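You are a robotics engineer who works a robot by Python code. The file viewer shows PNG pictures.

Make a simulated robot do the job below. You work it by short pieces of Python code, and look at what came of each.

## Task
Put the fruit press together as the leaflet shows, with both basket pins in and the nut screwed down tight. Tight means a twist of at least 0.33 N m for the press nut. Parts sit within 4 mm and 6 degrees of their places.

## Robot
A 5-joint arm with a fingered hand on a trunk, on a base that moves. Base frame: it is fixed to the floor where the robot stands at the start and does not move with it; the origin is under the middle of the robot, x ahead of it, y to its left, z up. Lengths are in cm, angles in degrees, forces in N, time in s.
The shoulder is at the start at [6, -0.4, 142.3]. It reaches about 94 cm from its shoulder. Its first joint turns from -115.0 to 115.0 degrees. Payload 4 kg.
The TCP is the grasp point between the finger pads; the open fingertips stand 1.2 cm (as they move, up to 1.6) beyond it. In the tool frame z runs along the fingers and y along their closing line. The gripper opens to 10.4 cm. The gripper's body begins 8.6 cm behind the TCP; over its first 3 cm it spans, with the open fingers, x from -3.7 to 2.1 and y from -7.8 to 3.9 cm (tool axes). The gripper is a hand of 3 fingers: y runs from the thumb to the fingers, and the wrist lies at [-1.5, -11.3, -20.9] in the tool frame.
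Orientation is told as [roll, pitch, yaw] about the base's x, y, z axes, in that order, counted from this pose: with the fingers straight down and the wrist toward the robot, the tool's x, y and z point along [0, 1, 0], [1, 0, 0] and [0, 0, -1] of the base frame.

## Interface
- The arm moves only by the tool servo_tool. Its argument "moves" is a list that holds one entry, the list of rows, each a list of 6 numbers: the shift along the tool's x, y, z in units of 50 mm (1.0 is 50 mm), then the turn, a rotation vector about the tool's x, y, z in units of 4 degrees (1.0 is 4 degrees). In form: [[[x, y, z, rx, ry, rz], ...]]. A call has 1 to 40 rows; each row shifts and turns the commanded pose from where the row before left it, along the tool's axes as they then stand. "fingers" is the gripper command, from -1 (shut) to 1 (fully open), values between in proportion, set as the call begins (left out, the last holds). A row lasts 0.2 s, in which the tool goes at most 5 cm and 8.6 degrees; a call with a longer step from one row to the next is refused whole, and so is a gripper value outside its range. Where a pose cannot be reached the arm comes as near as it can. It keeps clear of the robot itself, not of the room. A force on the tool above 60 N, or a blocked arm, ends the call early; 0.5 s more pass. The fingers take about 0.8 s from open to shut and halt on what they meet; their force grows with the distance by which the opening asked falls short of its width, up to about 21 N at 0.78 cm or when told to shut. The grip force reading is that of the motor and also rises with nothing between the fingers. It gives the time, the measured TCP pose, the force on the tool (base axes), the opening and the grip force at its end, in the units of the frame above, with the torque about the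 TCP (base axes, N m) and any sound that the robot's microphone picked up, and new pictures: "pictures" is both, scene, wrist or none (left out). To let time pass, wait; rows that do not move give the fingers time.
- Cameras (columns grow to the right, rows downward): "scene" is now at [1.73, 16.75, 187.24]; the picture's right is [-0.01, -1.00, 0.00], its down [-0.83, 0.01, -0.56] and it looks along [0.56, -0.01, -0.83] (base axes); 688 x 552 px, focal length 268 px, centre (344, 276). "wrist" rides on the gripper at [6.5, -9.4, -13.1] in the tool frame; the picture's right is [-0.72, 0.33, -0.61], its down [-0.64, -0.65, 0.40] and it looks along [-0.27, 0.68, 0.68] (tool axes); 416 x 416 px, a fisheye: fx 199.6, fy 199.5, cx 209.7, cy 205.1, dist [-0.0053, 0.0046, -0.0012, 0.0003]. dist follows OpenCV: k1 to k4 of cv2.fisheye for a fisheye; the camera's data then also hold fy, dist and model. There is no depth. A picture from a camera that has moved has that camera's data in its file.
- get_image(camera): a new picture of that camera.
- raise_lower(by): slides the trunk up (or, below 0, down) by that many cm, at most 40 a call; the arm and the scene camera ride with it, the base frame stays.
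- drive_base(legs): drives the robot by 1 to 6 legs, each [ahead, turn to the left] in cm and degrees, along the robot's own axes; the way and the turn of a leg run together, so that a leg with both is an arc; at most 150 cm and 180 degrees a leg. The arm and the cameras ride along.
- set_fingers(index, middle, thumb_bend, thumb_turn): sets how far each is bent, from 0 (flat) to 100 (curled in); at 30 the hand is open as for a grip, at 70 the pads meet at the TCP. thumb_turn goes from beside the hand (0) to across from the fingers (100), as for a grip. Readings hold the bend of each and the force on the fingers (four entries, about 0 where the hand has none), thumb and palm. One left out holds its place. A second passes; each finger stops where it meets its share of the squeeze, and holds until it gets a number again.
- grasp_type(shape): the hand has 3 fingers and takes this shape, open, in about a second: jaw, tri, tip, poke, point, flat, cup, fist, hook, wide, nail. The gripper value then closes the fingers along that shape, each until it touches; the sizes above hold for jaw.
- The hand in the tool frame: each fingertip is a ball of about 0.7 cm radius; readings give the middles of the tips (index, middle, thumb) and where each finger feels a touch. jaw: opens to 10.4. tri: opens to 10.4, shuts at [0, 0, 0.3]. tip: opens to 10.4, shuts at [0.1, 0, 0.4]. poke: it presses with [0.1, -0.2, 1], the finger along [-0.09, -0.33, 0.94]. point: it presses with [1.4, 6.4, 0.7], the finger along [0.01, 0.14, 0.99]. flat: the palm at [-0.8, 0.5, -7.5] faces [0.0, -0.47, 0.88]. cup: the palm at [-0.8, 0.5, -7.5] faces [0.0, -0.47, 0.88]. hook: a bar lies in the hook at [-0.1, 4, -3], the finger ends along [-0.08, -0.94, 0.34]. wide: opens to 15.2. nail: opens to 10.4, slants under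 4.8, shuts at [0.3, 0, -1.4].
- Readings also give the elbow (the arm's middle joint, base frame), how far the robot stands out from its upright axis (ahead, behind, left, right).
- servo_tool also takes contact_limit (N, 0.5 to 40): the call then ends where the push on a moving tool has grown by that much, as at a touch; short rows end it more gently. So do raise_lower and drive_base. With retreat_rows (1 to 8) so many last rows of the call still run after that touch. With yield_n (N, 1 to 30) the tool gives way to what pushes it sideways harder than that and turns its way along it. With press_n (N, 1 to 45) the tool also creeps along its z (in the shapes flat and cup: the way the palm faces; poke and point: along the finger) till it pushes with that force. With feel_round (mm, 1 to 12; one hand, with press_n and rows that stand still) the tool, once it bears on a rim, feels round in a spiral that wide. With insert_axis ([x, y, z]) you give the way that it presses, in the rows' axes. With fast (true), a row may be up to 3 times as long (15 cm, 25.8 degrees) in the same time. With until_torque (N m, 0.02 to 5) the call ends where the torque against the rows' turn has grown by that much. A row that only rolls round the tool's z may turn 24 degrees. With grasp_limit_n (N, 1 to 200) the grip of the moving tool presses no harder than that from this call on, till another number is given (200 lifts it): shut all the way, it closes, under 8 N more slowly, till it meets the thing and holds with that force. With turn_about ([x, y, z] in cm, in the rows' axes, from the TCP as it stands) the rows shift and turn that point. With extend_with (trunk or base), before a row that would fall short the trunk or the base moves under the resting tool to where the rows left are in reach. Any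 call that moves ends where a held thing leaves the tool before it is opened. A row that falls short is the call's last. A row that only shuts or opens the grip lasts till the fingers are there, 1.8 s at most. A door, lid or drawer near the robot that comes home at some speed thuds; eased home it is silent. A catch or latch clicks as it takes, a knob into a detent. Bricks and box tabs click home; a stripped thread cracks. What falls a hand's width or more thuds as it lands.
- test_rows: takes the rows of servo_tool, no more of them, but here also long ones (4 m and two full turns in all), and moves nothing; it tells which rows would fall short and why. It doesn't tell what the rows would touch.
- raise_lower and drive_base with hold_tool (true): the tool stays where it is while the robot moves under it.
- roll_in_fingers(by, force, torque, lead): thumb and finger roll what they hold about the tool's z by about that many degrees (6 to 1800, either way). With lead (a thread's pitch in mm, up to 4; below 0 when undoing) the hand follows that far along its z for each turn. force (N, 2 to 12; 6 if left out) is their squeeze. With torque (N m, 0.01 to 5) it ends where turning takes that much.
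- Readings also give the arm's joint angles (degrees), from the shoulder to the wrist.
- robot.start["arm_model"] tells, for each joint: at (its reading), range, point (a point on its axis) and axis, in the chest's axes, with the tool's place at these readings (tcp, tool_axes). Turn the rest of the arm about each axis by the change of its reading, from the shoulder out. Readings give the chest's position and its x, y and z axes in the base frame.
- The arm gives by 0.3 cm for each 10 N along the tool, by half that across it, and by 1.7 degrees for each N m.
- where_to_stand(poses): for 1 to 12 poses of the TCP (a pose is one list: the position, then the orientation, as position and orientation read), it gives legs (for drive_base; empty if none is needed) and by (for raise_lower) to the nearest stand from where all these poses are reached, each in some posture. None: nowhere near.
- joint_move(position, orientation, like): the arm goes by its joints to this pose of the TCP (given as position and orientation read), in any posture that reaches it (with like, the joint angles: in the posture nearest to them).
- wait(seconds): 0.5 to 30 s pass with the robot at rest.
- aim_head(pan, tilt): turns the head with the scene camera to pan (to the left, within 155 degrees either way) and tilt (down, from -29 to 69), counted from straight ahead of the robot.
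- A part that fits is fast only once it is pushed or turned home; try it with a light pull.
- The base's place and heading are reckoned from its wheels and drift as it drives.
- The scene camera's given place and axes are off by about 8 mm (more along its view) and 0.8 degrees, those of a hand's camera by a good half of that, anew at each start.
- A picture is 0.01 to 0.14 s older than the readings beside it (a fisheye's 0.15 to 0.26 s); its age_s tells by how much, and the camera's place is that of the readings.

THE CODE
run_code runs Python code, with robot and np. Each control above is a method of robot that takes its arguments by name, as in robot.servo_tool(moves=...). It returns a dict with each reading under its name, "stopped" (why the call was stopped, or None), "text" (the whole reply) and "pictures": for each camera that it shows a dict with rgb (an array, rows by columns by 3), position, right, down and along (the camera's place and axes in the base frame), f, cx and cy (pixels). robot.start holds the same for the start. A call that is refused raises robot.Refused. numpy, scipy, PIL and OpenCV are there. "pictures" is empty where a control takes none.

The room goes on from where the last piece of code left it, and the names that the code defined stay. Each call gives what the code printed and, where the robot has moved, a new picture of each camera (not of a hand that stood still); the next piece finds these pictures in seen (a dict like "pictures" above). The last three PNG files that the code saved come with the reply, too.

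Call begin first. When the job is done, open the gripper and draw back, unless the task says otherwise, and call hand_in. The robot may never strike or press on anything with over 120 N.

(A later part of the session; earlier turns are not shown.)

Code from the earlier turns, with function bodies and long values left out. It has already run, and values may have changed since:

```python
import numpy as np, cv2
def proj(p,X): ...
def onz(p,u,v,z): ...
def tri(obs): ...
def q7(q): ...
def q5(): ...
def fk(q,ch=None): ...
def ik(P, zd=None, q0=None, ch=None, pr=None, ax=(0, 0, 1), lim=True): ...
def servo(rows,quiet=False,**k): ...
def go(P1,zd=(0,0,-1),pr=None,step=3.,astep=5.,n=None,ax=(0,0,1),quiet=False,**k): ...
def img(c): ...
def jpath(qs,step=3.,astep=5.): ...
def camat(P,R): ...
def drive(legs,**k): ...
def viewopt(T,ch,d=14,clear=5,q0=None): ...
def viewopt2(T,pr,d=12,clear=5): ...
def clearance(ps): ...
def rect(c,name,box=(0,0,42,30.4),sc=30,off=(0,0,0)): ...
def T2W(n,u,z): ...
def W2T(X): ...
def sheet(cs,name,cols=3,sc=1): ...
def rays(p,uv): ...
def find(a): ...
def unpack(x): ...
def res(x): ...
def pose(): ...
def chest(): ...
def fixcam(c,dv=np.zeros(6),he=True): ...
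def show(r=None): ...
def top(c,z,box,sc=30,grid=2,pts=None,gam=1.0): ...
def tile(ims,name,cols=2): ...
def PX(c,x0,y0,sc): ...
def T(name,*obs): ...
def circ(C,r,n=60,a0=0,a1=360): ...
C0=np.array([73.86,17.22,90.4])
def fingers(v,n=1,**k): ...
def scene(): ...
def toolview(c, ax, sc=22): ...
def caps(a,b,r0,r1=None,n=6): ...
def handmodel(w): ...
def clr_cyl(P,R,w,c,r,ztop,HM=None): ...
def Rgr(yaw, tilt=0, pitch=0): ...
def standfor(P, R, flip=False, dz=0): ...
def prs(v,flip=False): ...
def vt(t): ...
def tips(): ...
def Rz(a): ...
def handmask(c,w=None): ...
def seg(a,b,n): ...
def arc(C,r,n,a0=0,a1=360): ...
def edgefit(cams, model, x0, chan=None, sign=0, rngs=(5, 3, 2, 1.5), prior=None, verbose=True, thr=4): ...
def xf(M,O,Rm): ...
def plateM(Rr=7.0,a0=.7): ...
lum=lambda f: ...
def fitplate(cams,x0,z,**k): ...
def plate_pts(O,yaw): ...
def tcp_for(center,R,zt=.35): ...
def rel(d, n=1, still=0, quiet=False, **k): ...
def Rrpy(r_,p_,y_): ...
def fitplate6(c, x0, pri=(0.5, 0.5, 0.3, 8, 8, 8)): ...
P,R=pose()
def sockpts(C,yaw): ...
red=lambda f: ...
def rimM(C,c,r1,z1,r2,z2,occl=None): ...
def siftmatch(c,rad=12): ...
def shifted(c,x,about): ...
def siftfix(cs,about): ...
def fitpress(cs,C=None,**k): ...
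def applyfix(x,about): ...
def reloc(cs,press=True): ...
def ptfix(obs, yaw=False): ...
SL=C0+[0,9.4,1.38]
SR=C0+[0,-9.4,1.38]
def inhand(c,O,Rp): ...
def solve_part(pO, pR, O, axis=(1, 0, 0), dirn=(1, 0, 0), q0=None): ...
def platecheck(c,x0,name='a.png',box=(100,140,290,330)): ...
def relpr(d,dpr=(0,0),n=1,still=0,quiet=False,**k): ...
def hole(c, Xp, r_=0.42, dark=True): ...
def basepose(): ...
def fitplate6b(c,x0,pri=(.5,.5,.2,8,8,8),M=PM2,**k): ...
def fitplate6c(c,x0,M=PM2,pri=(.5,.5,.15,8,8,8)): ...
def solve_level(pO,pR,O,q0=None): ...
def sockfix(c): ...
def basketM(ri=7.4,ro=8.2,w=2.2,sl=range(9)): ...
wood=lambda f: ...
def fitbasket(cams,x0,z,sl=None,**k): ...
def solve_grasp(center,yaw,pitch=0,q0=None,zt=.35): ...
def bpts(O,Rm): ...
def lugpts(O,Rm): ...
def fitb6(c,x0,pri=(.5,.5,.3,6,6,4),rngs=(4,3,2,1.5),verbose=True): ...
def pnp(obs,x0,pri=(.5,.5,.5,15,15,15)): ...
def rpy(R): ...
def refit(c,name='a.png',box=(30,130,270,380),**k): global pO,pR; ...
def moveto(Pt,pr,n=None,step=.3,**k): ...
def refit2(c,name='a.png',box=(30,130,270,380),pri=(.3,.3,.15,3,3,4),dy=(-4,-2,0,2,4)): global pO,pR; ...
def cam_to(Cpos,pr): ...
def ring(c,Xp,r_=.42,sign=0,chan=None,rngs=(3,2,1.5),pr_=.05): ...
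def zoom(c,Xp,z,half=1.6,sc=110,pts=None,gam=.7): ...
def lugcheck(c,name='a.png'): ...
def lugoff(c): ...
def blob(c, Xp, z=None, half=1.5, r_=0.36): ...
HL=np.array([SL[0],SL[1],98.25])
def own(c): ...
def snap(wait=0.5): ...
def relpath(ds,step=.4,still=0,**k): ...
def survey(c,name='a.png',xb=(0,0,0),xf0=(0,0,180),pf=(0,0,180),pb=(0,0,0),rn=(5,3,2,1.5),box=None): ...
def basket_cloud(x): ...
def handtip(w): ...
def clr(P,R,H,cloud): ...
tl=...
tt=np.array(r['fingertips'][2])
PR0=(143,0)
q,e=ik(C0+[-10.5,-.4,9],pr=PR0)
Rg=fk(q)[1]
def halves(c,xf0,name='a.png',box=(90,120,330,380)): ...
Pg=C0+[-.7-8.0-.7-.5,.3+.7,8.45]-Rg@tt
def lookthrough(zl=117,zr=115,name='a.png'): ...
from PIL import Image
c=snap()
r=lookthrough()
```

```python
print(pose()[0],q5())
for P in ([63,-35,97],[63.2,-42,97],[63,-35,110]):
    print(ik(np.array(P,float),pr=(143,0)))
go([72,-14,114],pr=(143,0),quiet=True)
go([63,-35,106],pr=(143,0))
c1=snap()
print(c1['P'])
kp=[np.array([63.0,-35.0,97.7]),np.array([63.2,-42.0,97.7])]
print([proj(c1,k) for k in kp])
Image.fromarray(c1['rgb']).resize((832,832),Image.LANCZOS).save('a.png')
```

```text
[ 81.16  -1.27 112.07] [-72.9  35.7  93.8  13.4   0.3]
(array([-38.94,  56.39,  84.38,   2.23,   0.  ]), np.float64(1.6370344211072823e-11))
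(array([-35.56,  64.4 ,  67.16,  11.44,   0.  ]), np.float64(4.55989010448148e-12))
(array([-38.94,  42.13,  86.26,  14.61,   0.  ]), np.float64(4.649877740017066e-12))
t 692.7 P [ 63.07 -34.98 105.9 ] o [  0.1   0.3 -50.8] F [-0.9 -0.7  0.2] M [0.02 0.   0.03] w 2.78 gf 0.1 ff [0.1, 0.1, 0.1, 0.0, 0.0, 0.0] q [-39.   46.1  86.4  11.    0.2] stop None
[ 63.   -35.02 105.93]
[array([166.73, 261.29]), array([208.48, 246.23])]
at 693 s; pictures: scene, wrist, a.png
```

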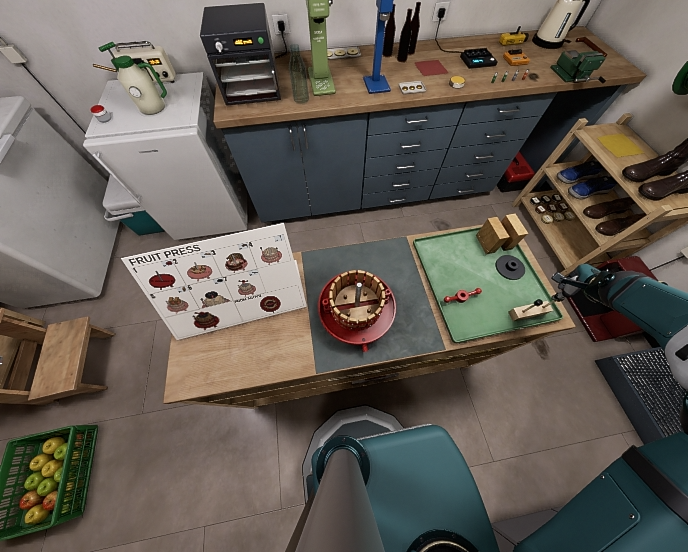

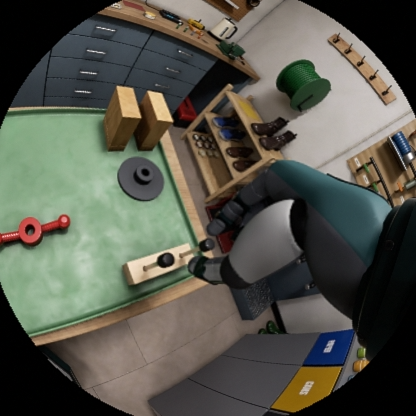

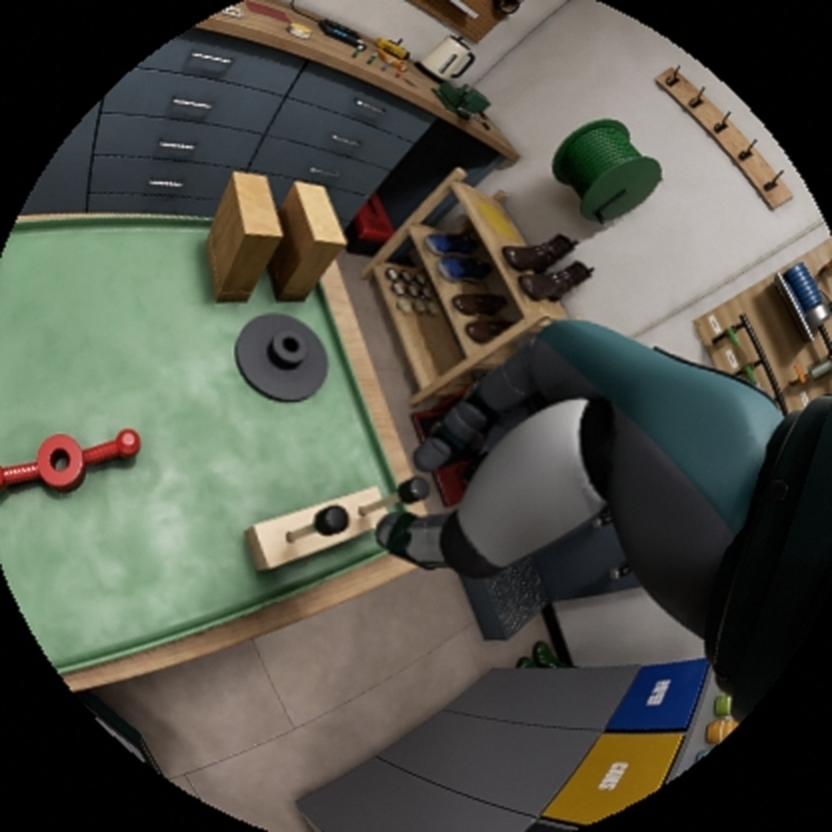

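```python
PV=[c1]
for P in ([68,-44,105],[58,-42,105],[63,-33,101.5]):
    go(np.array(P,float)+[0,0,0],pr=(143,0),quiet=True); PV.append(snap())
def cropim(c,X,half=22,sc=10,pts=None,gam=0.6):
    from PIL import ImageDraw
    u,v=proj(c,X); x0=int(u-half); y0=int(v-half)
    im=Image.fromarray((255*(c['rgb']/255.)**gam).astype('uint8')).crop((x0,y0,x0+2*half,y0+2*half)).resize((2*half*sc,2*half*sc),Image.BICUBIC)
    d=ImageDraw.Draw(im)
    for g in range((x0//10+1)*10,x0+2*half,10): d.text(((g-x0+.5)*sc-8,0),str(g),fill=(255,255,0)); d.line([((g-x0+.5)*sc,10),((g-x0+.5)*sc,16)],fill=(255,255,0))
    for g in range((y0//10+1)*10,y0+2*half,10): d.text((0,(g-y0+.5)*sc-5),str(g),fill=(255,255,0)); d.line([(20,(g-y0+.5)*sc),(26,(g-y0+.5)*sc)],fill=(255,255,0))
    if pts is not None:
        for p in pts:
            a,b=proj(c,p); a=(a-x0+.5)*sc; b=(b-y0+.5)*sc
            d.ellipse([a-1,b-1,a+1,b+1],fill=(0,255,255))
    return im
def pinpts(k,L=7.7,ax=np.array([0,0,-1.]),r=0.85,h=2.0):
    return list(circ(k,r,16))+list(circ(k+ax*h,r,16))+[k+ax*s for s in np.arange(h,L+.01,.5)]
ims=[cropim(c,k-[0,0,2],half=24,sc=7,pts=pinpts(k)) for k in kp for c in PV]
tile(ims,'a.png',cols=4)
```

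```text
at 699 s; pictures: scene, wrist, a.png
```

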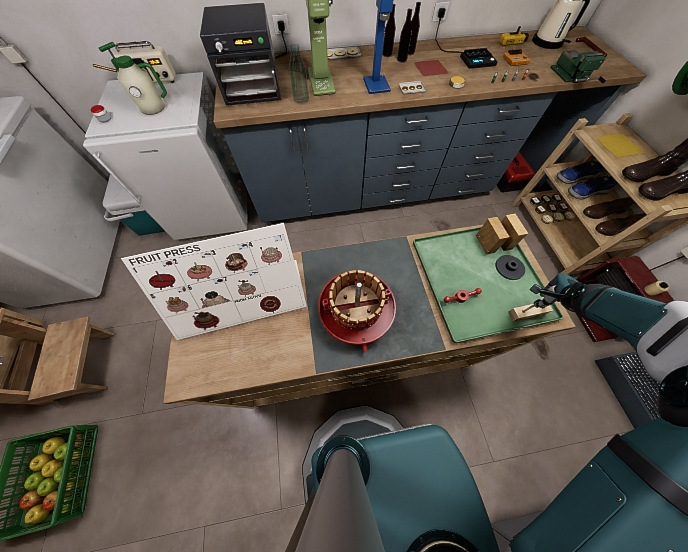

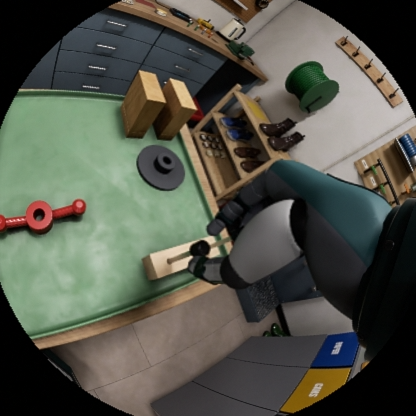

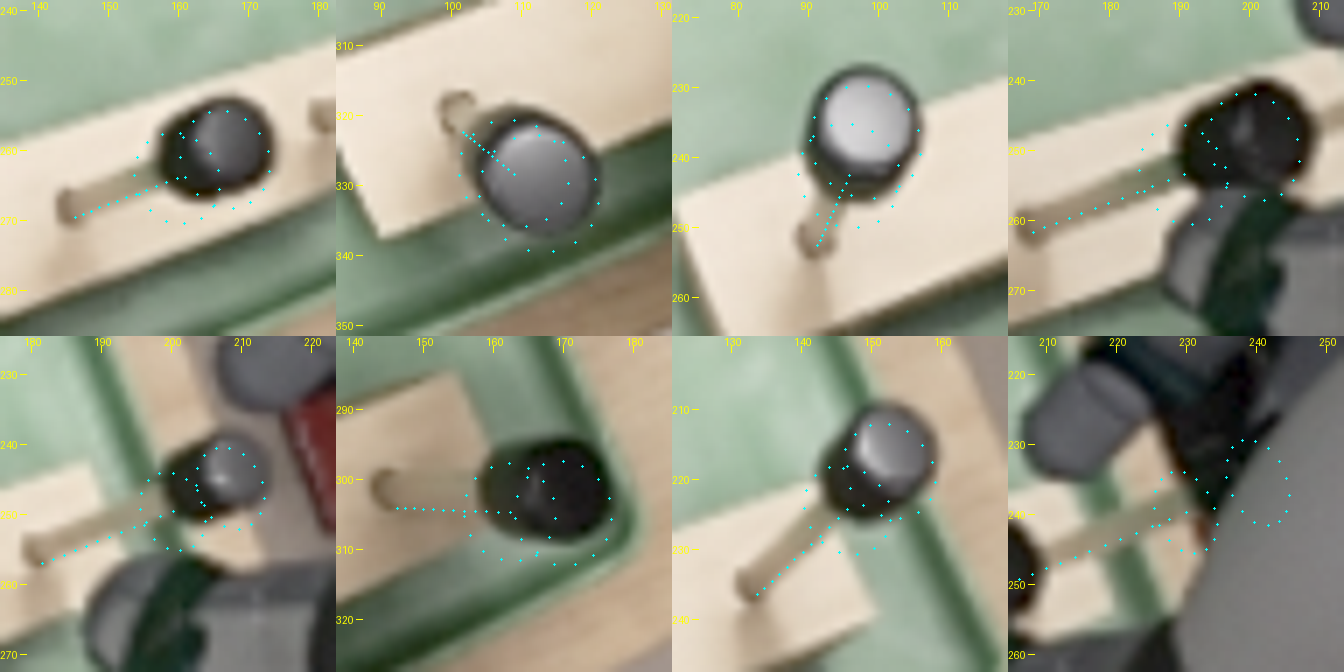

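```python
def T_(l): return tri([(PV[i],)+p for i,p in l])
try:
    a=T_([(0,(166.8,258.7)),(1,(112.7,329.2)),(2,(98.0,234.2)),(3,(201.8,246.5))])
except Exception as e: print(e)
print(a)
b=T_([(0,(144.5,267.7)),(1,(100.7,319.3)),(2,(91.2,251.5)),(3,(168.8,261))]);print(b)
a2=T_([(0,(208.5,243.3)),(1,(169.8,301.2)),(2,(153,215))]);print(a2)
b2=T_([(0,(180.5,255)),(1,(144.5,301.3)),(2,(132.6,234.8))]);print(b2)
g=lambda t: t[0] if isinstance(t,tuple) else t
kp=[g(a),g(a2)]; kb=[g(b),g(b2)]
ims=[cropim(c,k-[0,0,2],half=24,sc=7,pts=pinpts(k,ax=(f-k)/np.linalg.norm(f-k),h=1.5)) for k,f in zip(kp,kb) for c in PV]
tile(ims,'a.png',cols=4)
```

```text
(array([ 63.27, -35.04,  97.96]), [array([0.4, 0. ]), array([-0.3, -0.2]), array([-0. ,  0.3]), array([-0.1, -0.1])])
(array([ 63.25, -35.12,  89.83]), [array([0.1, 0.4]), array([0.6, 0.7]), array([ 0. , -0.3]), array([-0.7, -0.8])])
(array([ 63.6 , -42.15,  97.77]), [array([ 0.1, -0.1]), array([ 0.3, -0.1]), array([-0.4,  0.2])])
(array([ 63.59, -42.06,  89.9 ]), [array([-0.2,  0.1]), array([0.3, 0.1]), array([-0.1, -0.2])])
at 699 s; pictures: a.png
```

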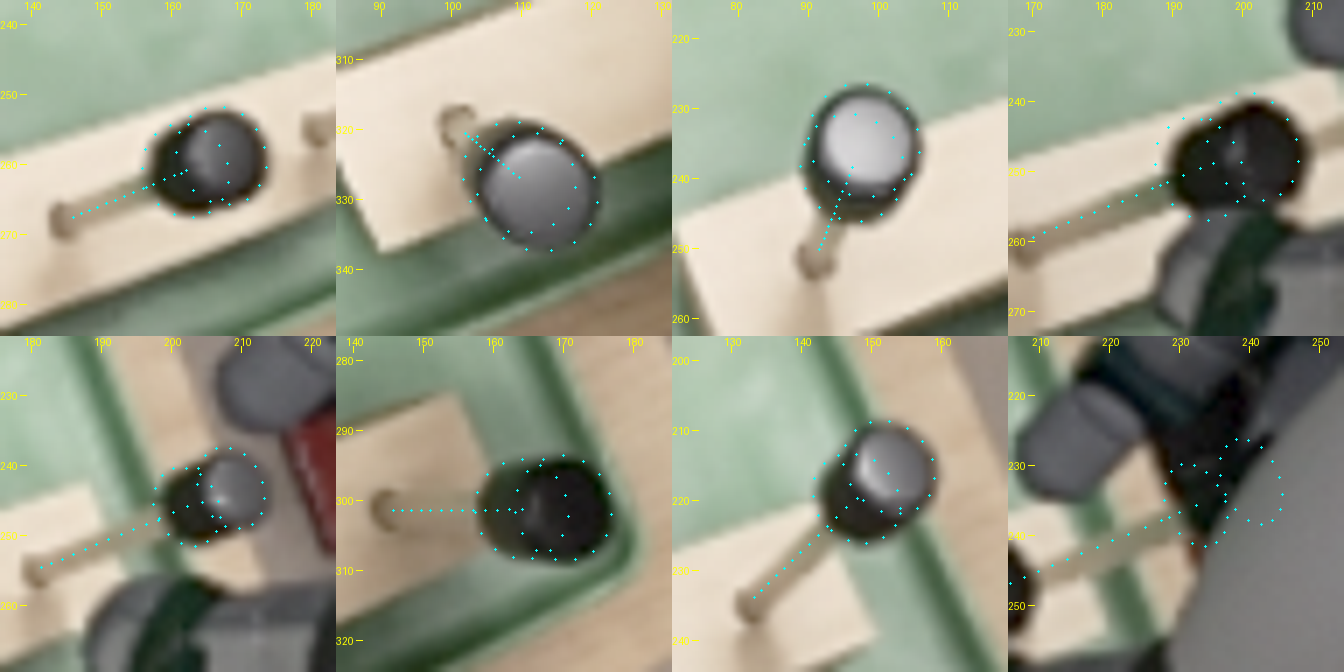

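```python
fingers(-0.35,n=2,quiet=True)
P,R=pose(); tl=(tips()-P)@R; print(tl)
K1=np.array([63.27,-35.06,97.1])
mid=(tl[0]+tl[2])/2; print(mid)
q,_=ik(K1,pr=(143,0)); Rg=fk(q)[1]
Pg=K1-Rg@np.array([0.08,0,0.33])
go(Pg+[0,0,3.5],pr=(143,0),quiet=True)
go(Pg,pr=(143,0),step=1.0,contact_limit=3)
c=snap(); print(c['tips'],(K1-c['P'])@c['R'])
im1=cropim(c,K1,half=40,sc=8,pts=pinpts(np.array([63.27,-35.06,97.85]),h=1.5)+list(c['tips']))
im1.save('a.png')
```

```text
Traceback (most recent call last):
  File "code105", line 1, in <module>
    fingers(-0.35,n=2,quiet=True)
    ~~~~~~~^^^^^^^^^^^^^^^^^^^^^^
  File "code24", line 4, in fingers
    def fingers(v,n=1,**k): return servo([[0]*6]*n,fingers=v,quiet=True,**k)
                                   ~~~~~^^^^^^^^^^^^^^^^^^^^^^^^^^^^^^^^^^^^
TypeError: servo() got multiple values for keyword argument 'quiet'
at 699 s; pictures: none, as the robot has not moved
```

```python
fingers(-0.35,n=2)
P,R=pose(); tl=(tips()-P)@R; print(tl)
K1=np.array([63.27,-35.06,97.1])
mid=(tl[0]+tl[2])/2; print(mid)
q,_=ik(K1,pr=(143,0)); Rg=fk(q)[1]
Pg=K1-Rg@np.array([0.08,0,0.33])
go(Pg+[0,0,3.5],pr=(143,0),quiet=True)
go(Pg,pr=(143,0),step=1.0,contact_limit=3)
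c=snap(); print(c['tips'],(K1-c['P'])@c['R'])
im1=cropim(c,K1,half=40,sc=10,pts=pinpts(np.array([63.27,-35.06,97.85]),h=1.5)+list(c['tips']))
im1.save('a.png')
```

```text
[[-0.01  2.46  0.42]
 [-0.8  -0.34 -4.67]
 [ 0.   -2.52  0.32]]
[-0.   -0.03  0.37]
t 701.8 P [ 63.06 -35.27  97.51] o [  0.   -0.1 -50.8] F [ 0.6  0.4 -0.1] M [ 0.02 -0.02  0.02] w 3.48 gf 0.0 ff [0.0, 0.0, 0.0, 0.0, 0.1, 0.0] q [-38.9  56.   84.    2.9   0. ] stop None
[[ 64.64 -37.18  97.08]
 [ 62.25 -35.51 102.17]
 [ 61.49 -33.32  97.18]] [ 0.27 -0.04  0.4 ]
at 702 s; pictures: scene, wrist, a.png
```

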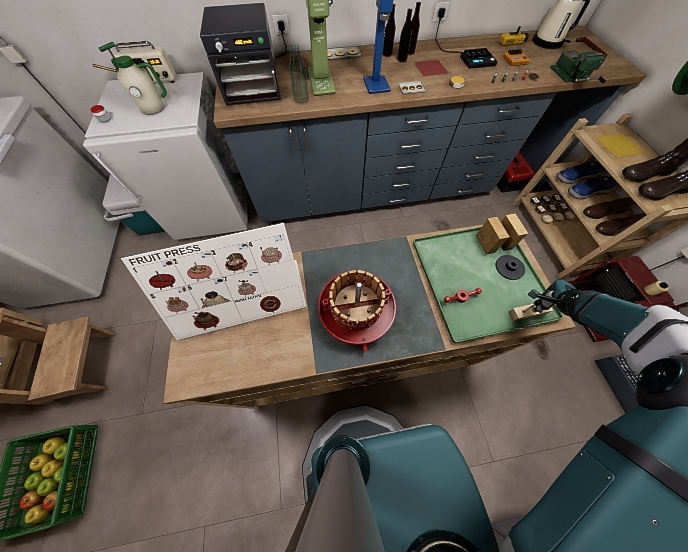

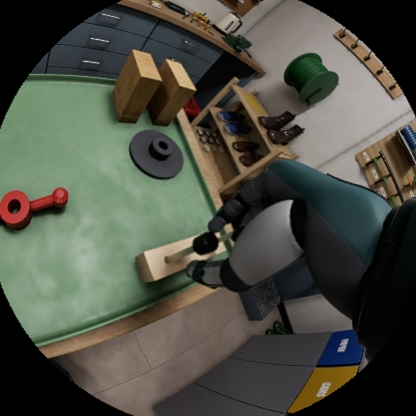

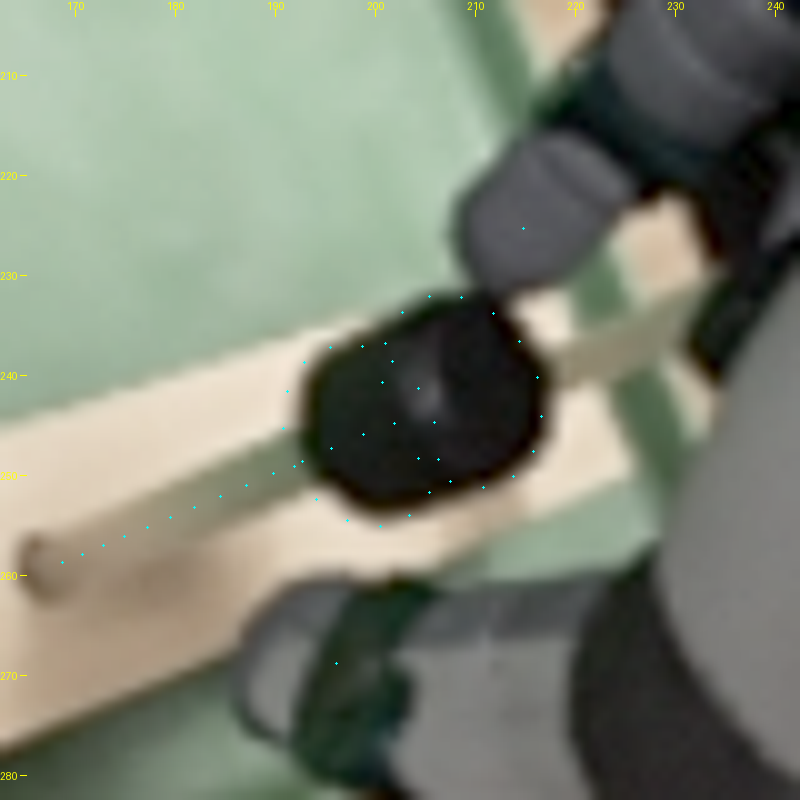

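```python
P,R=pose()
rel(R@np.array([0.19,0,0.1]),n=1,still=1)
c=snap(); print((K1-c['P'])@c['R'])
r=servo([[0]*6]*3,fingers=-1,grasp_limit_n=7)
c=snap(); print((c['tips']-c['P'])@c['R'],(K1-c['P'])@c['R'])
im1=cropim(c,K1,half=50,sc=8,pts=pinpts(np.array([63.27,-35.06,97.85]),h=1.5)+list(c['tips']))
im1.save('a.png')
```

```text
t 702.9 P [ 63.25 -35.19  97.25] o [  0.1  -0.1 -50.7] F [-0.7  0.1  0.1] M [ 0.02 -0.05  0.  ] w 3.48 gf 0.0 ff [0.0, 0.0, 0.1, 0.0, 0.0, 0.0] q [-39.   56.2  83.8   2.9   0.1] stop None
[-0.02 -0.21  0.24]
t 705.5 P [ 63.23 -35.17  97.24] o [  0.1  -0.1 -50.7] F [-0.2 -1.   0.2] M [ 0.   -0.05  0.02] w 1.37 gf 6.7 ff [6.3, 0.0, 0.0, 0.0, 6.3, 0.0] q [-39.   56.2  83.8   2.9   0.1] stop None
   | mean force: [-0.13, -0.02, -0.1]
   | touch: [[0.22, 0.77, 0.39], -, [0.04, -0.91, 0.3]]
[[ 0.2   1.28  0.33]
 [-0.82 -0.33 -5.77]
 [ 0.01 -1.43  0.24]] [-0.02 -0.21  0.24]
at 706 s; pictures: scene, wrist, a.png
```

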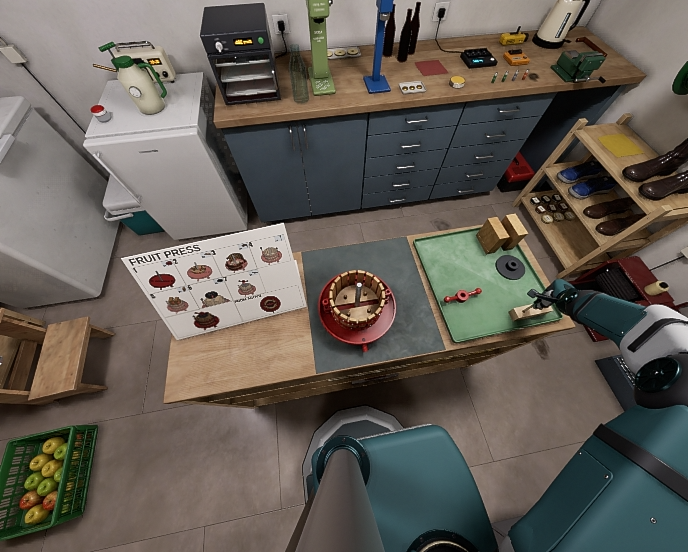

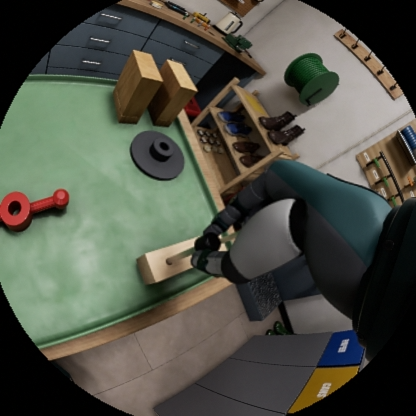

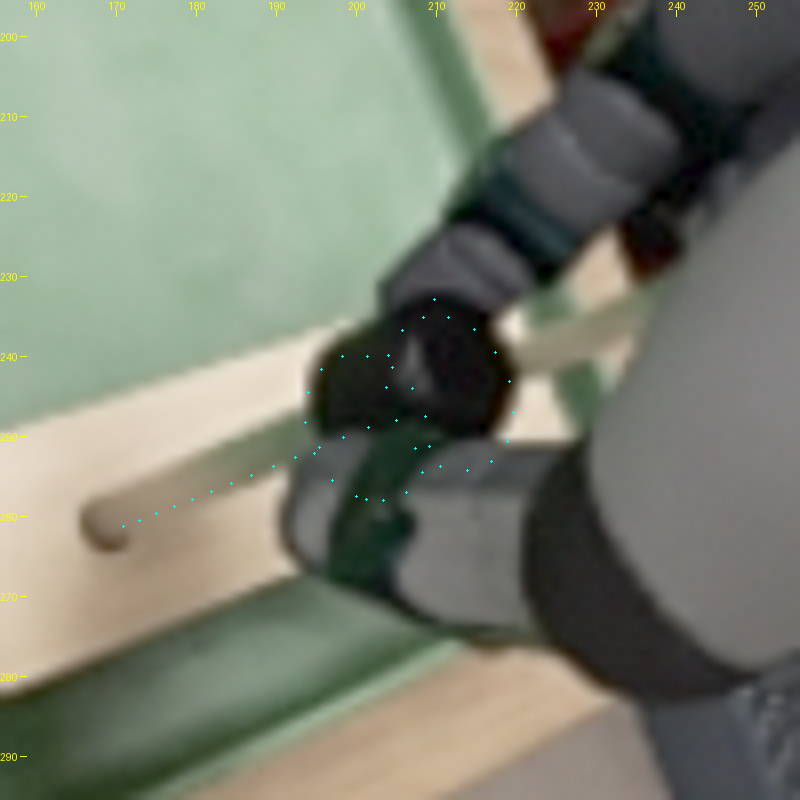

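```python
Pgrip1=pose()
r=rel([0,0,1.0],n=4,still=1)
r=rel([0,0,4.0],n=10,still=1,contact_limit=4)
c=snap(); print((c['tips']-c['P'])@c['R'])
kt=c['P']+c['R']@np.array([0.1,-0.07,-0.5])
im1=cropim(c,kt-[0,0,5],half=45,sc=10,pts=pinpts(kt,h=1.5,L=11)+list(c['tips']))
im1.save('a.png')
```

```text
t 707.3 P [ 63.36 -35.19  98.38] o [  0.1  -0.1 -50.7] F [-0.5 -0.2 -1.3] M [-0.03  0.   -0.01] w 1.56 gf 7.4 ff [6.1, 0.1, 0.1, 0.1, 6.3, 0.1] q [-39.1  55.   84.2   3.7   0.2] stop None
   | touch: [[0.13, 0.95, 0.43], -, [0.13, -0.86, 0.29]]
t 709.6 P [ 63.47 -35.12 102.4 ] o [  0.1  -0.1 -50.7] F [ 0.3 -0.2 -0.7] M [ 0.02 -0.01 -0.01] w 1.57 gf 7.5 ff [5.7, 0.1, 0.0, 0.1, 5.8, 0.0] q [-39.1  50.3  85.3   7.2   0.2] stop None
   | touch: [[0.11, 0.81, 0.43], -, [0.16, -0.91, 0.25]]
[[ 0.02  1.31  0.41]
 [-0.75 -0.36 -5.97]
 [ 0.11 -1.47  0.29]]
at 710 s; pictures: scene, wrist, a.png
```

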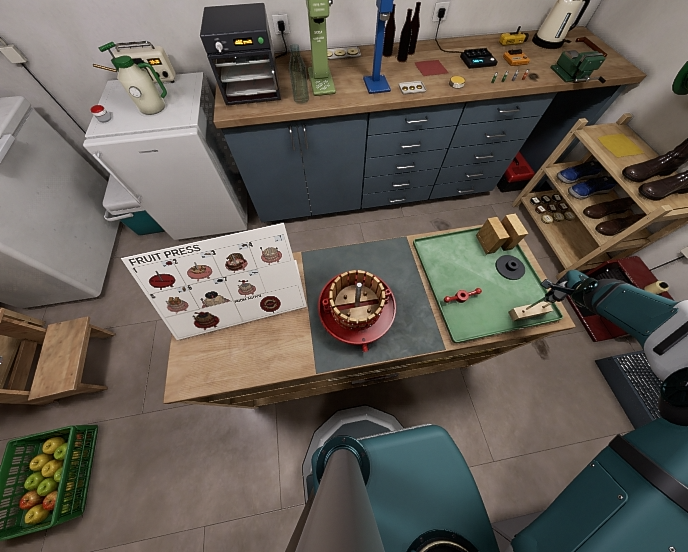

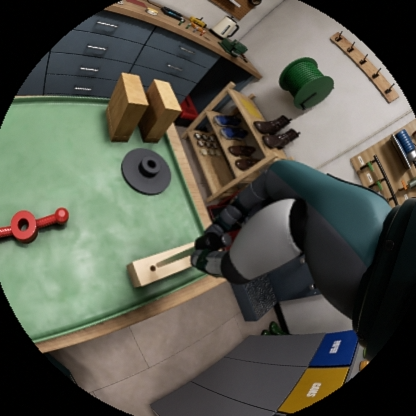

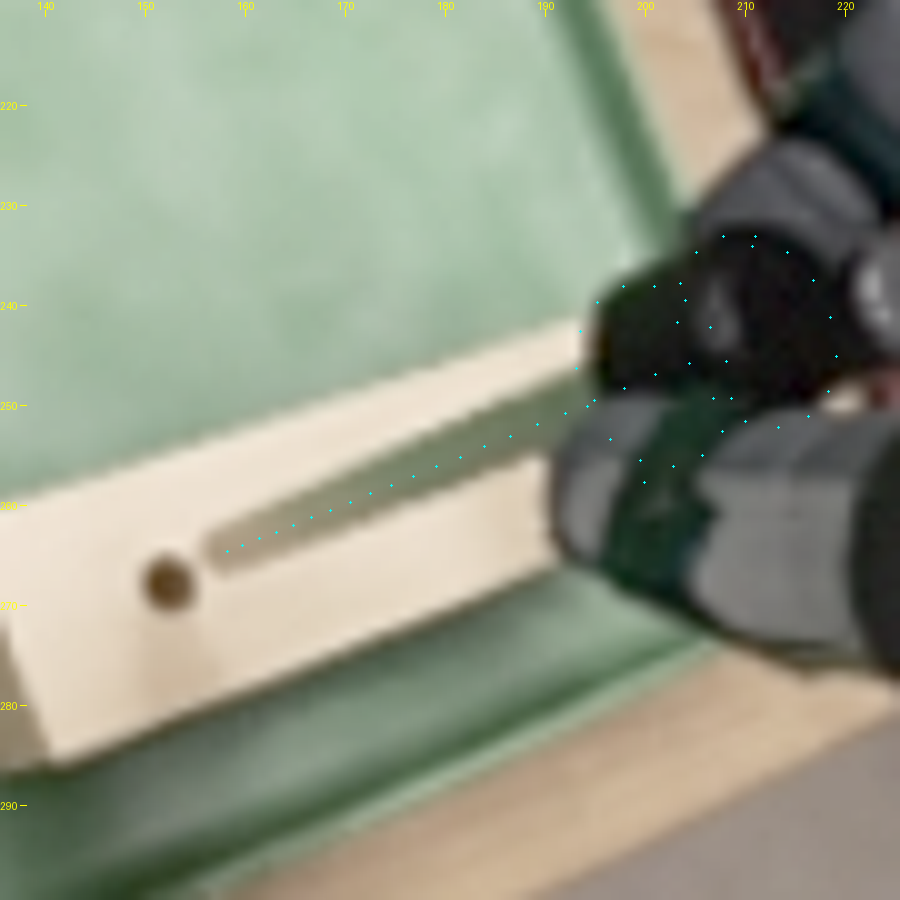

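```python
cA=c
rel([0,-1.8,-1.0],n=3,quiet=True)
r=rel([0,0,-2.0],n=14,contact_limit=1.5)
c=snap(); print(c['P'],(c['tips']-c['P'])@c['R'])
kt=c['P']+c['R']@np.array([0.1,-0.07,-0.5])
im1=cropim(c,kt-[0,0,7],half=35,sc=12,pts=pinpts(kt,h=1.5,L=11)+list(c['tips']))
im1.save('a.png')
```

```text
t 712.9 P [ 63.2  -37.   100.76] o [ -0.3  -0.1 -51.3] F [0.5 0.  1.1] M [-0.03 -0.02  0.03] w 1.27 gf 6.4 ff [6.2, 0.0, 0.0, 0.0, 6.1, 0.0] q [-38.1  53.9  81.3   7.6  -0.2] stop stopped in row 7: the force on the tool changed by as much as was asked; the commanded pose now lies on the row's line, as far along as the tool got
   | touch: [[0.12, 1.0, 0.38], -, [0.03, -0.92, 0.35]]
   | stopped in row 7: the force on the tool changed by as much as was asked; the commanded pose now lies on the row's line, as far along as the tool got
[ 63.24 -37.05 100.86] [[ 0.02  1.31  0.41]
 [-0.75 -0.36 -5.97]
 [-0.05 -1.43  0.33]]
at 713 s; pictures: scene, wrist, a.png
```

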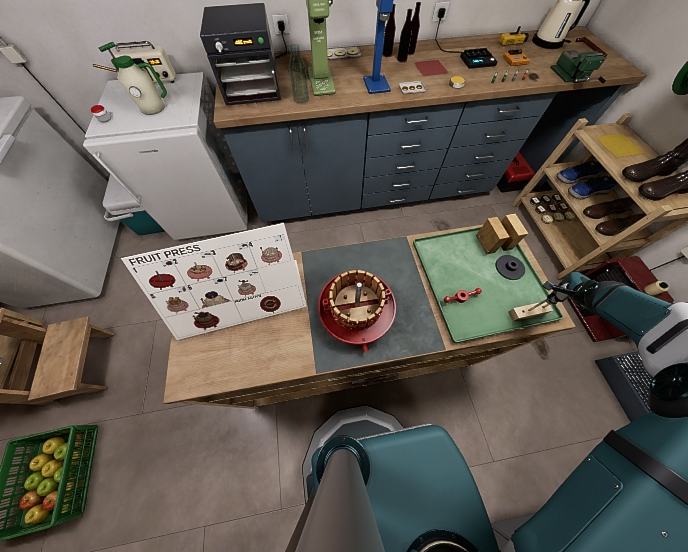

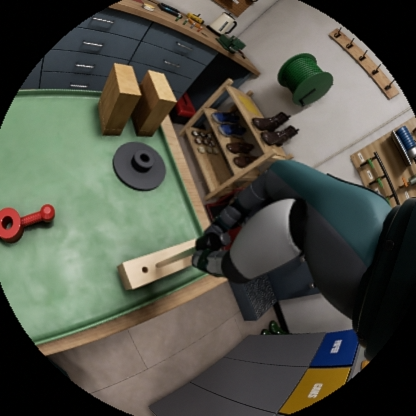

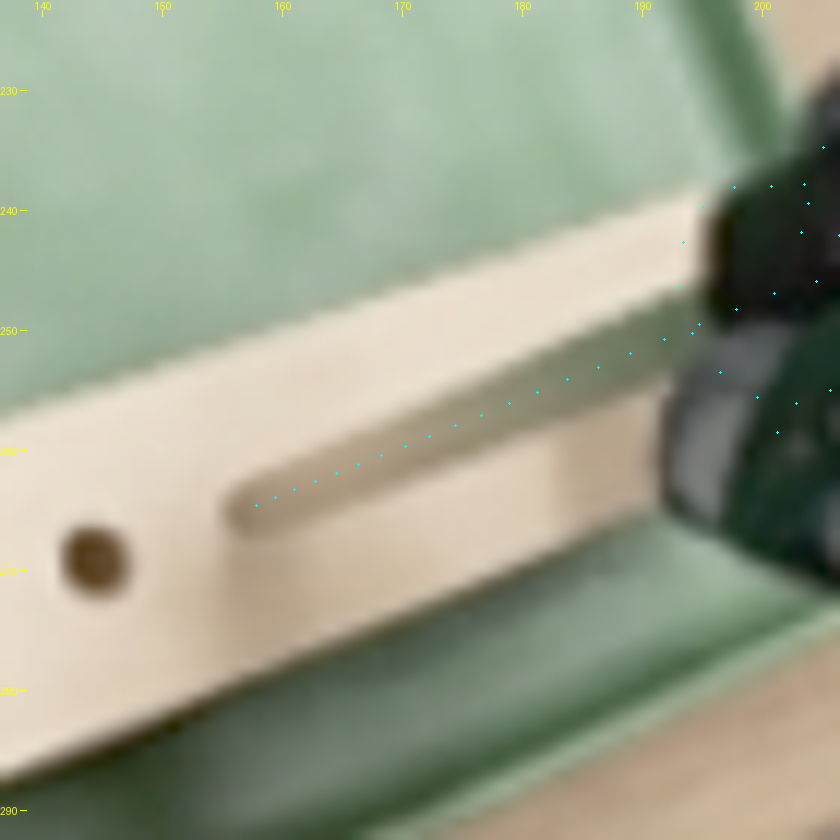

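```python
Xt=onz(c,157.4,264.8,90.0); tp=(Xt-c['P'])@c['R']; print(Xt,tp)
print(SL,SR,HL)
rel([0,0,3],n=3,quiet=True)
go([63.3,-36,114],pr=(143,0),quiet=True)
go([62,-10,120],pr=(143,0),quiet=True)
go([66,26,120],pr=(143,0),quiet=True)
go([73.9,26.7,113],pr=(143,0))
c=snap()
Xt=c['P']+c['R']@tp
im1=cropim(c,Xt,half=45,sc=10,pts=[Xt,np.array([74.0,26.75,98.25])])
im1.save('a.png')
```

```text
[ 63.27 -37.04  90.  ] [ 0.06 -0.02 10.86]
[73.86 26.62 91.78] [73.86  7.82 91.78] [73.86 26.62 98.25]
t 722.7 P [ 73.9   26.85 113.07] o [ 0.  -0.4  9.6] F [0.9 0.1 0.3] M [ 0.01 -0.01  0.03] w 1.29 gf 7.3 ff [5.8, 0.0, 0.0, 0.1, 5.9, 0.1] q [-99.5  23.3 113.    6.3   0.2] stop None
   | touch: [[0.07, 0.88, 0.5], -, [0.14, -0.86, 0.3]]
at 723 s; pictures: scene, wrist, a.png
```

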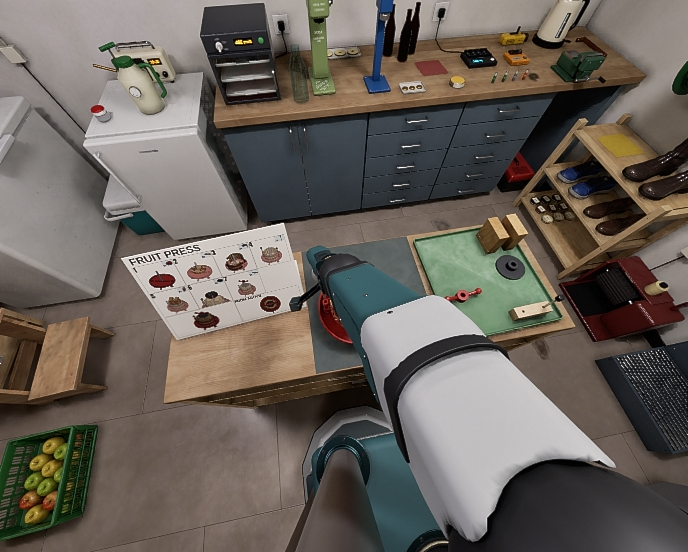

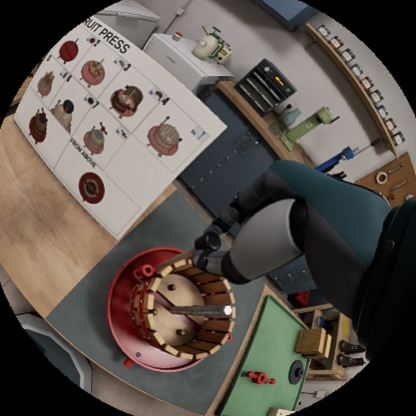

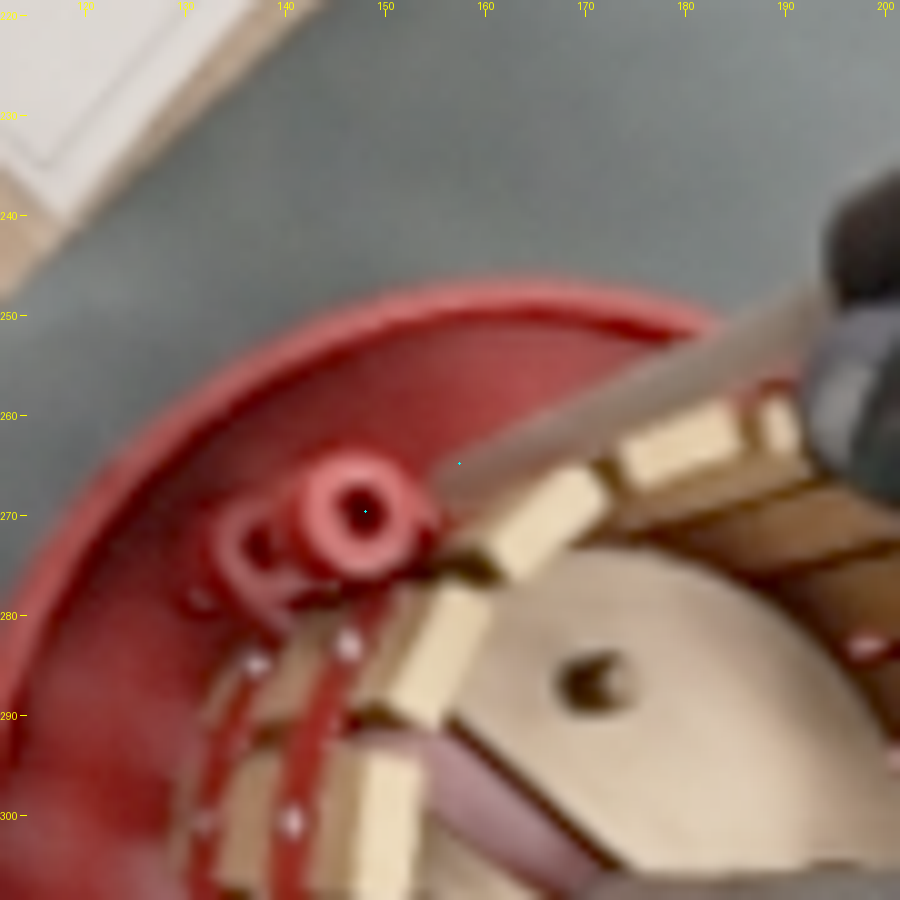

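```python
cs=[c]
for i in range(3):
    cs.append(snap(1.0)); print((cs[-1]['tips']-cs[-1]['P'])@cs[-1]['R'])
tile([cropim(c_,c_['P']+c_['R']@np.array([0,0,6.]),half=30,sc=10,pts=[c_['P']+c_['R']@np.array([0.06,-0.04,s]) for s in np.arange(0.86,10.9,1)],gam=0.8) for c_ in cs],'a.png',cols=2)
```

```text
[[ 0.02  1.31  0.41]
 [-0.75 -0.36 -5.97]
 [ 0.02 -1.52  0.32]]
[[ 0.02  1.31  0.41]
 [-0.75 -0.36 -5.97]
 [ 0.02 -1.52  0.32]]
[[ 0.16  1.08  0.26]
 [-0.75 -0.36 -5.97]
 [ 0.02 -1.52  0.32]]
at 726 s; pictures: scene, wrist, a.png
```

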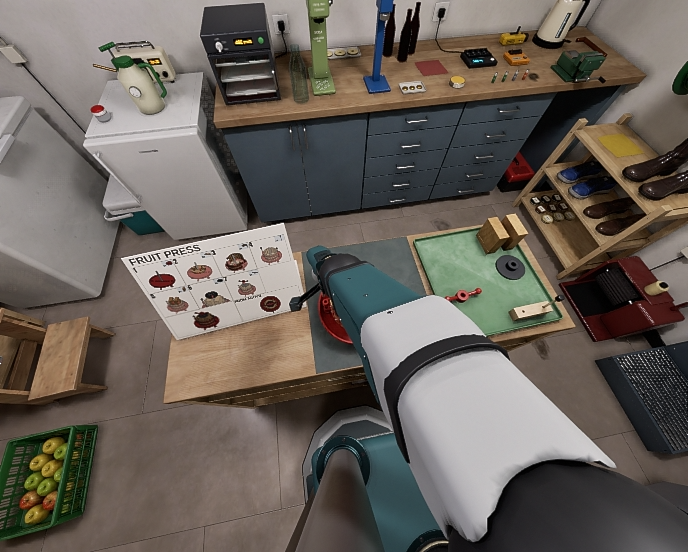

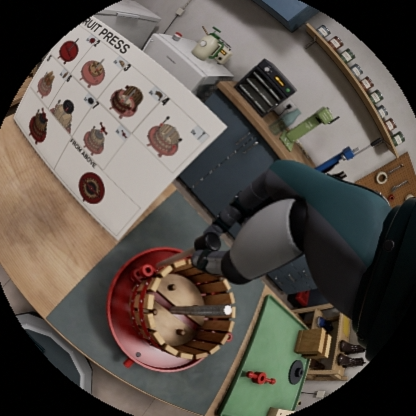

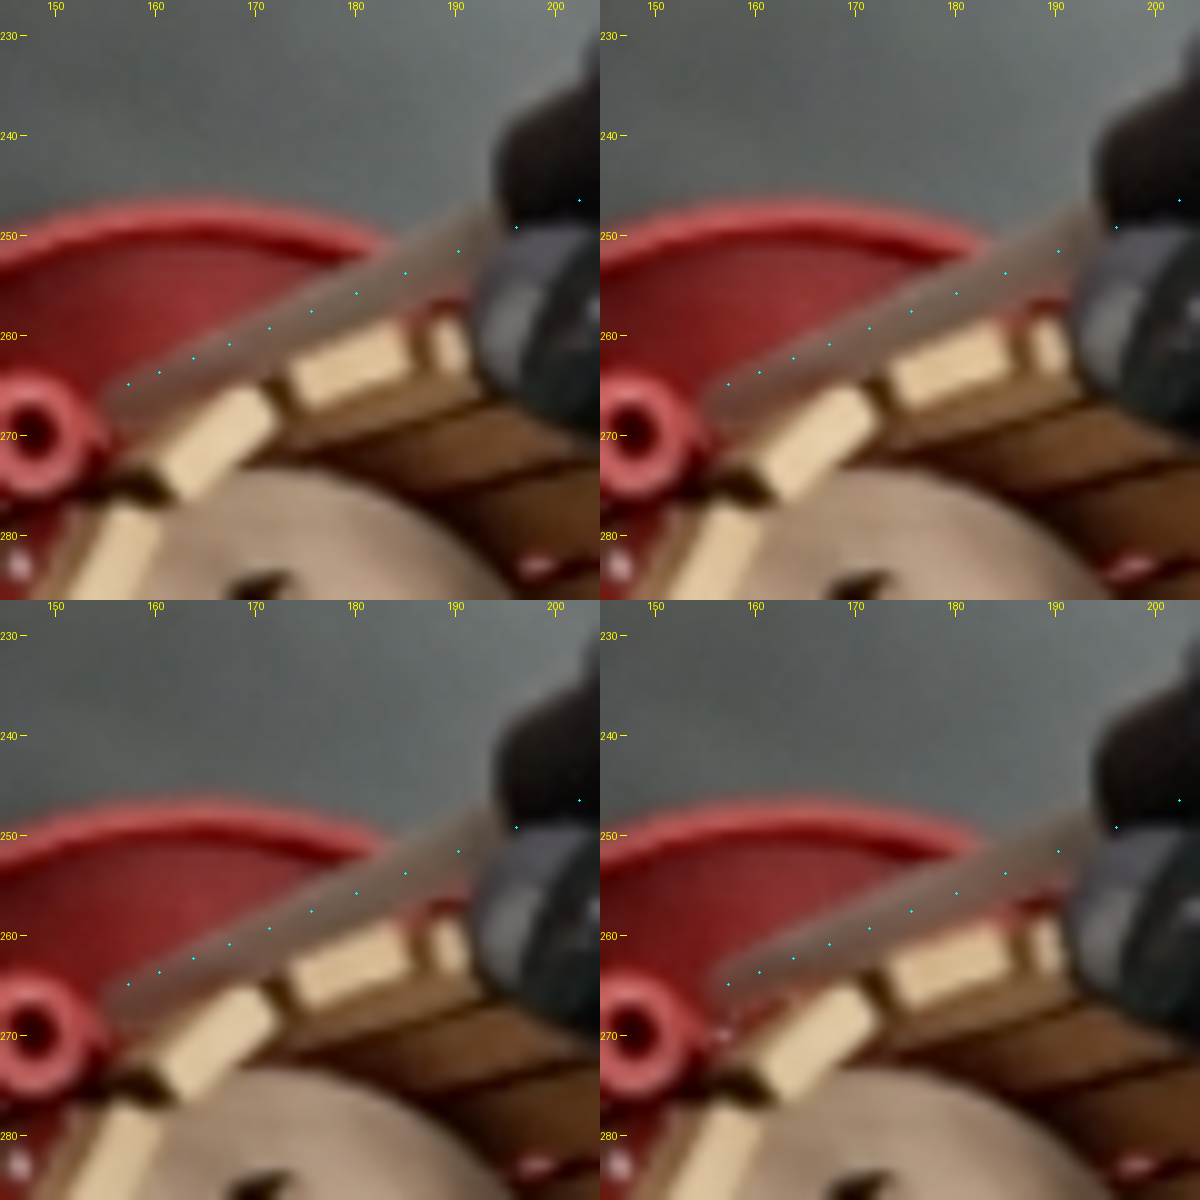

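```python
h=blob(cs[-1],HL); print(h)
h2=blob(cs[-1],np.array([73.9,26.7,93.75])); print(h2)
H1=np.array([h[0],h[1],98.25]) if not isinstance(h,tuple) else h[0]
P,R=pose()
Pt=H1+[0,0,0.45]-R@tp
print(Pt)
moveto(Pt,(143,0),step=0.6)
c=snap()
def pinview(c,Hh,name='a.png',half=16,sc=24):
    Xt=c['P']+c['R']@tp
    im=cropim(c,Hh,half=half,sc=sc,pts=[Xt,Hh]+list(circ(Hh,0.425,12))+[c['P']+c['R']@np.array([0.06,-0.04,s]) for s in np.arange(5.86,10.9,1)],gam=0.7)
    if name: im.save(name)
    return im
pinview(c,H1); print(c['P']+c['R']@tp)
```

```text
[73.95 26.78]
[75.39 25.94]
[ 73.88  26.71 109.56]
t 727.8 P [ 73.82  26.58 109.65] o [0.2 0.1 9.6] F [-0.4  1.  -0.6] M [0.   0.   0.01] w 1.34 gf 6.7 ff [5.7, 0.1, 0.0, 0.1, 5.6, 0.0] q [-99.2  27.3 113.7   2.1   0.1] stop None
   | touch: [[0.07, 0.73, 0.4], -, [0.07, -0.84, 0.29]]
[73.84 26.67 98.82]
at 728 s; pictures: scene, wrist, a.png
```

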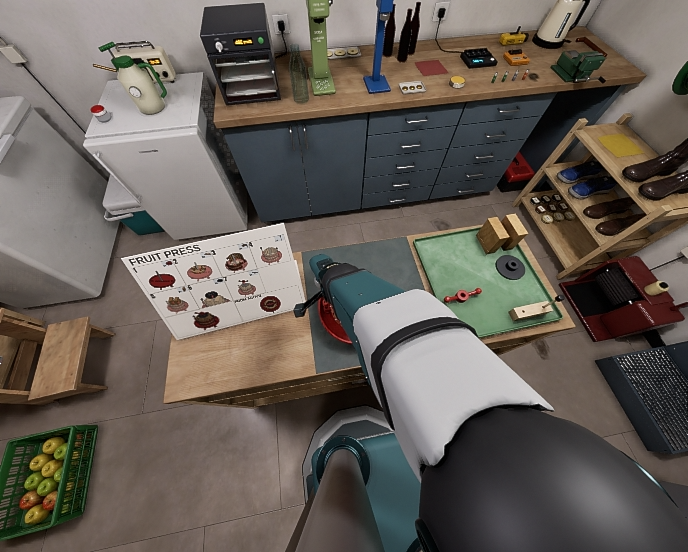

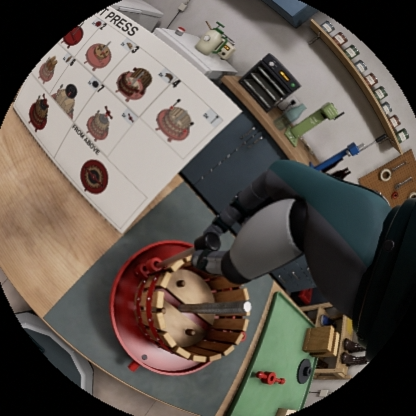

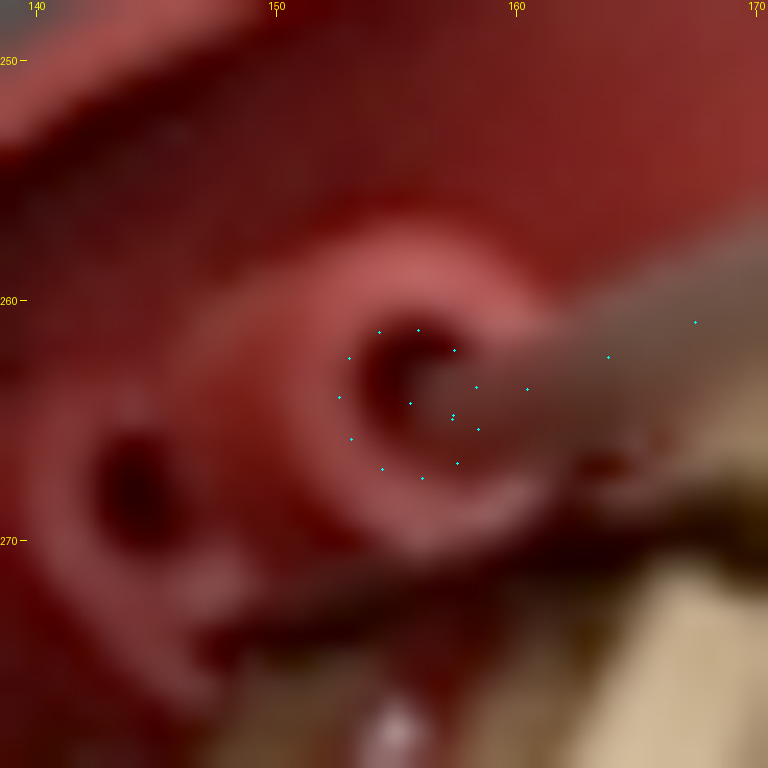

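```python
Hh=onz(c,156.15,263.85,98.25); Xt=c['P']+c['R']@tp; d=Hh-Xt; print(Hh,d)
rel([d[0],d[1],-0.25],n=2,still=1,quiet=True)
c=snap(); i1=pinview(c,Hh,None,sc=18); print(c['P']+c['R']@tp)
r=rel([0,0,-1.5],n=8,contact_limit=1.5)
c=snap(); i2=pinview(c,Hh,None,sc=18); print(c['P']+c['R']@tp)
tile([i1,i2],'a.png')
```

```text
[74.05 26.76 98.25] [ 0.22  0.09 -0.57]
[74.05 26.84 98.28]
t 731.4 P [ 74.12  26.61 107.61] o [0.2 0.1 9.6] F [ 0.4  0.4 -1.4] M [ 0.01  0.02 -0.02] w 1.34 gf 6.7 ff [5.7, 0.0, 0.0, 0.0, 5.6, 0.0] q [-99.3  30.1 113.2  -0.3   0.2] stop None
   | touch: [[0.09, 0.75, 0.38], -, [0.09, -0.92, 0.26]]
[74.06 26.8  96.95]
at 732 s; pictures: scene, wrist, a.png
```

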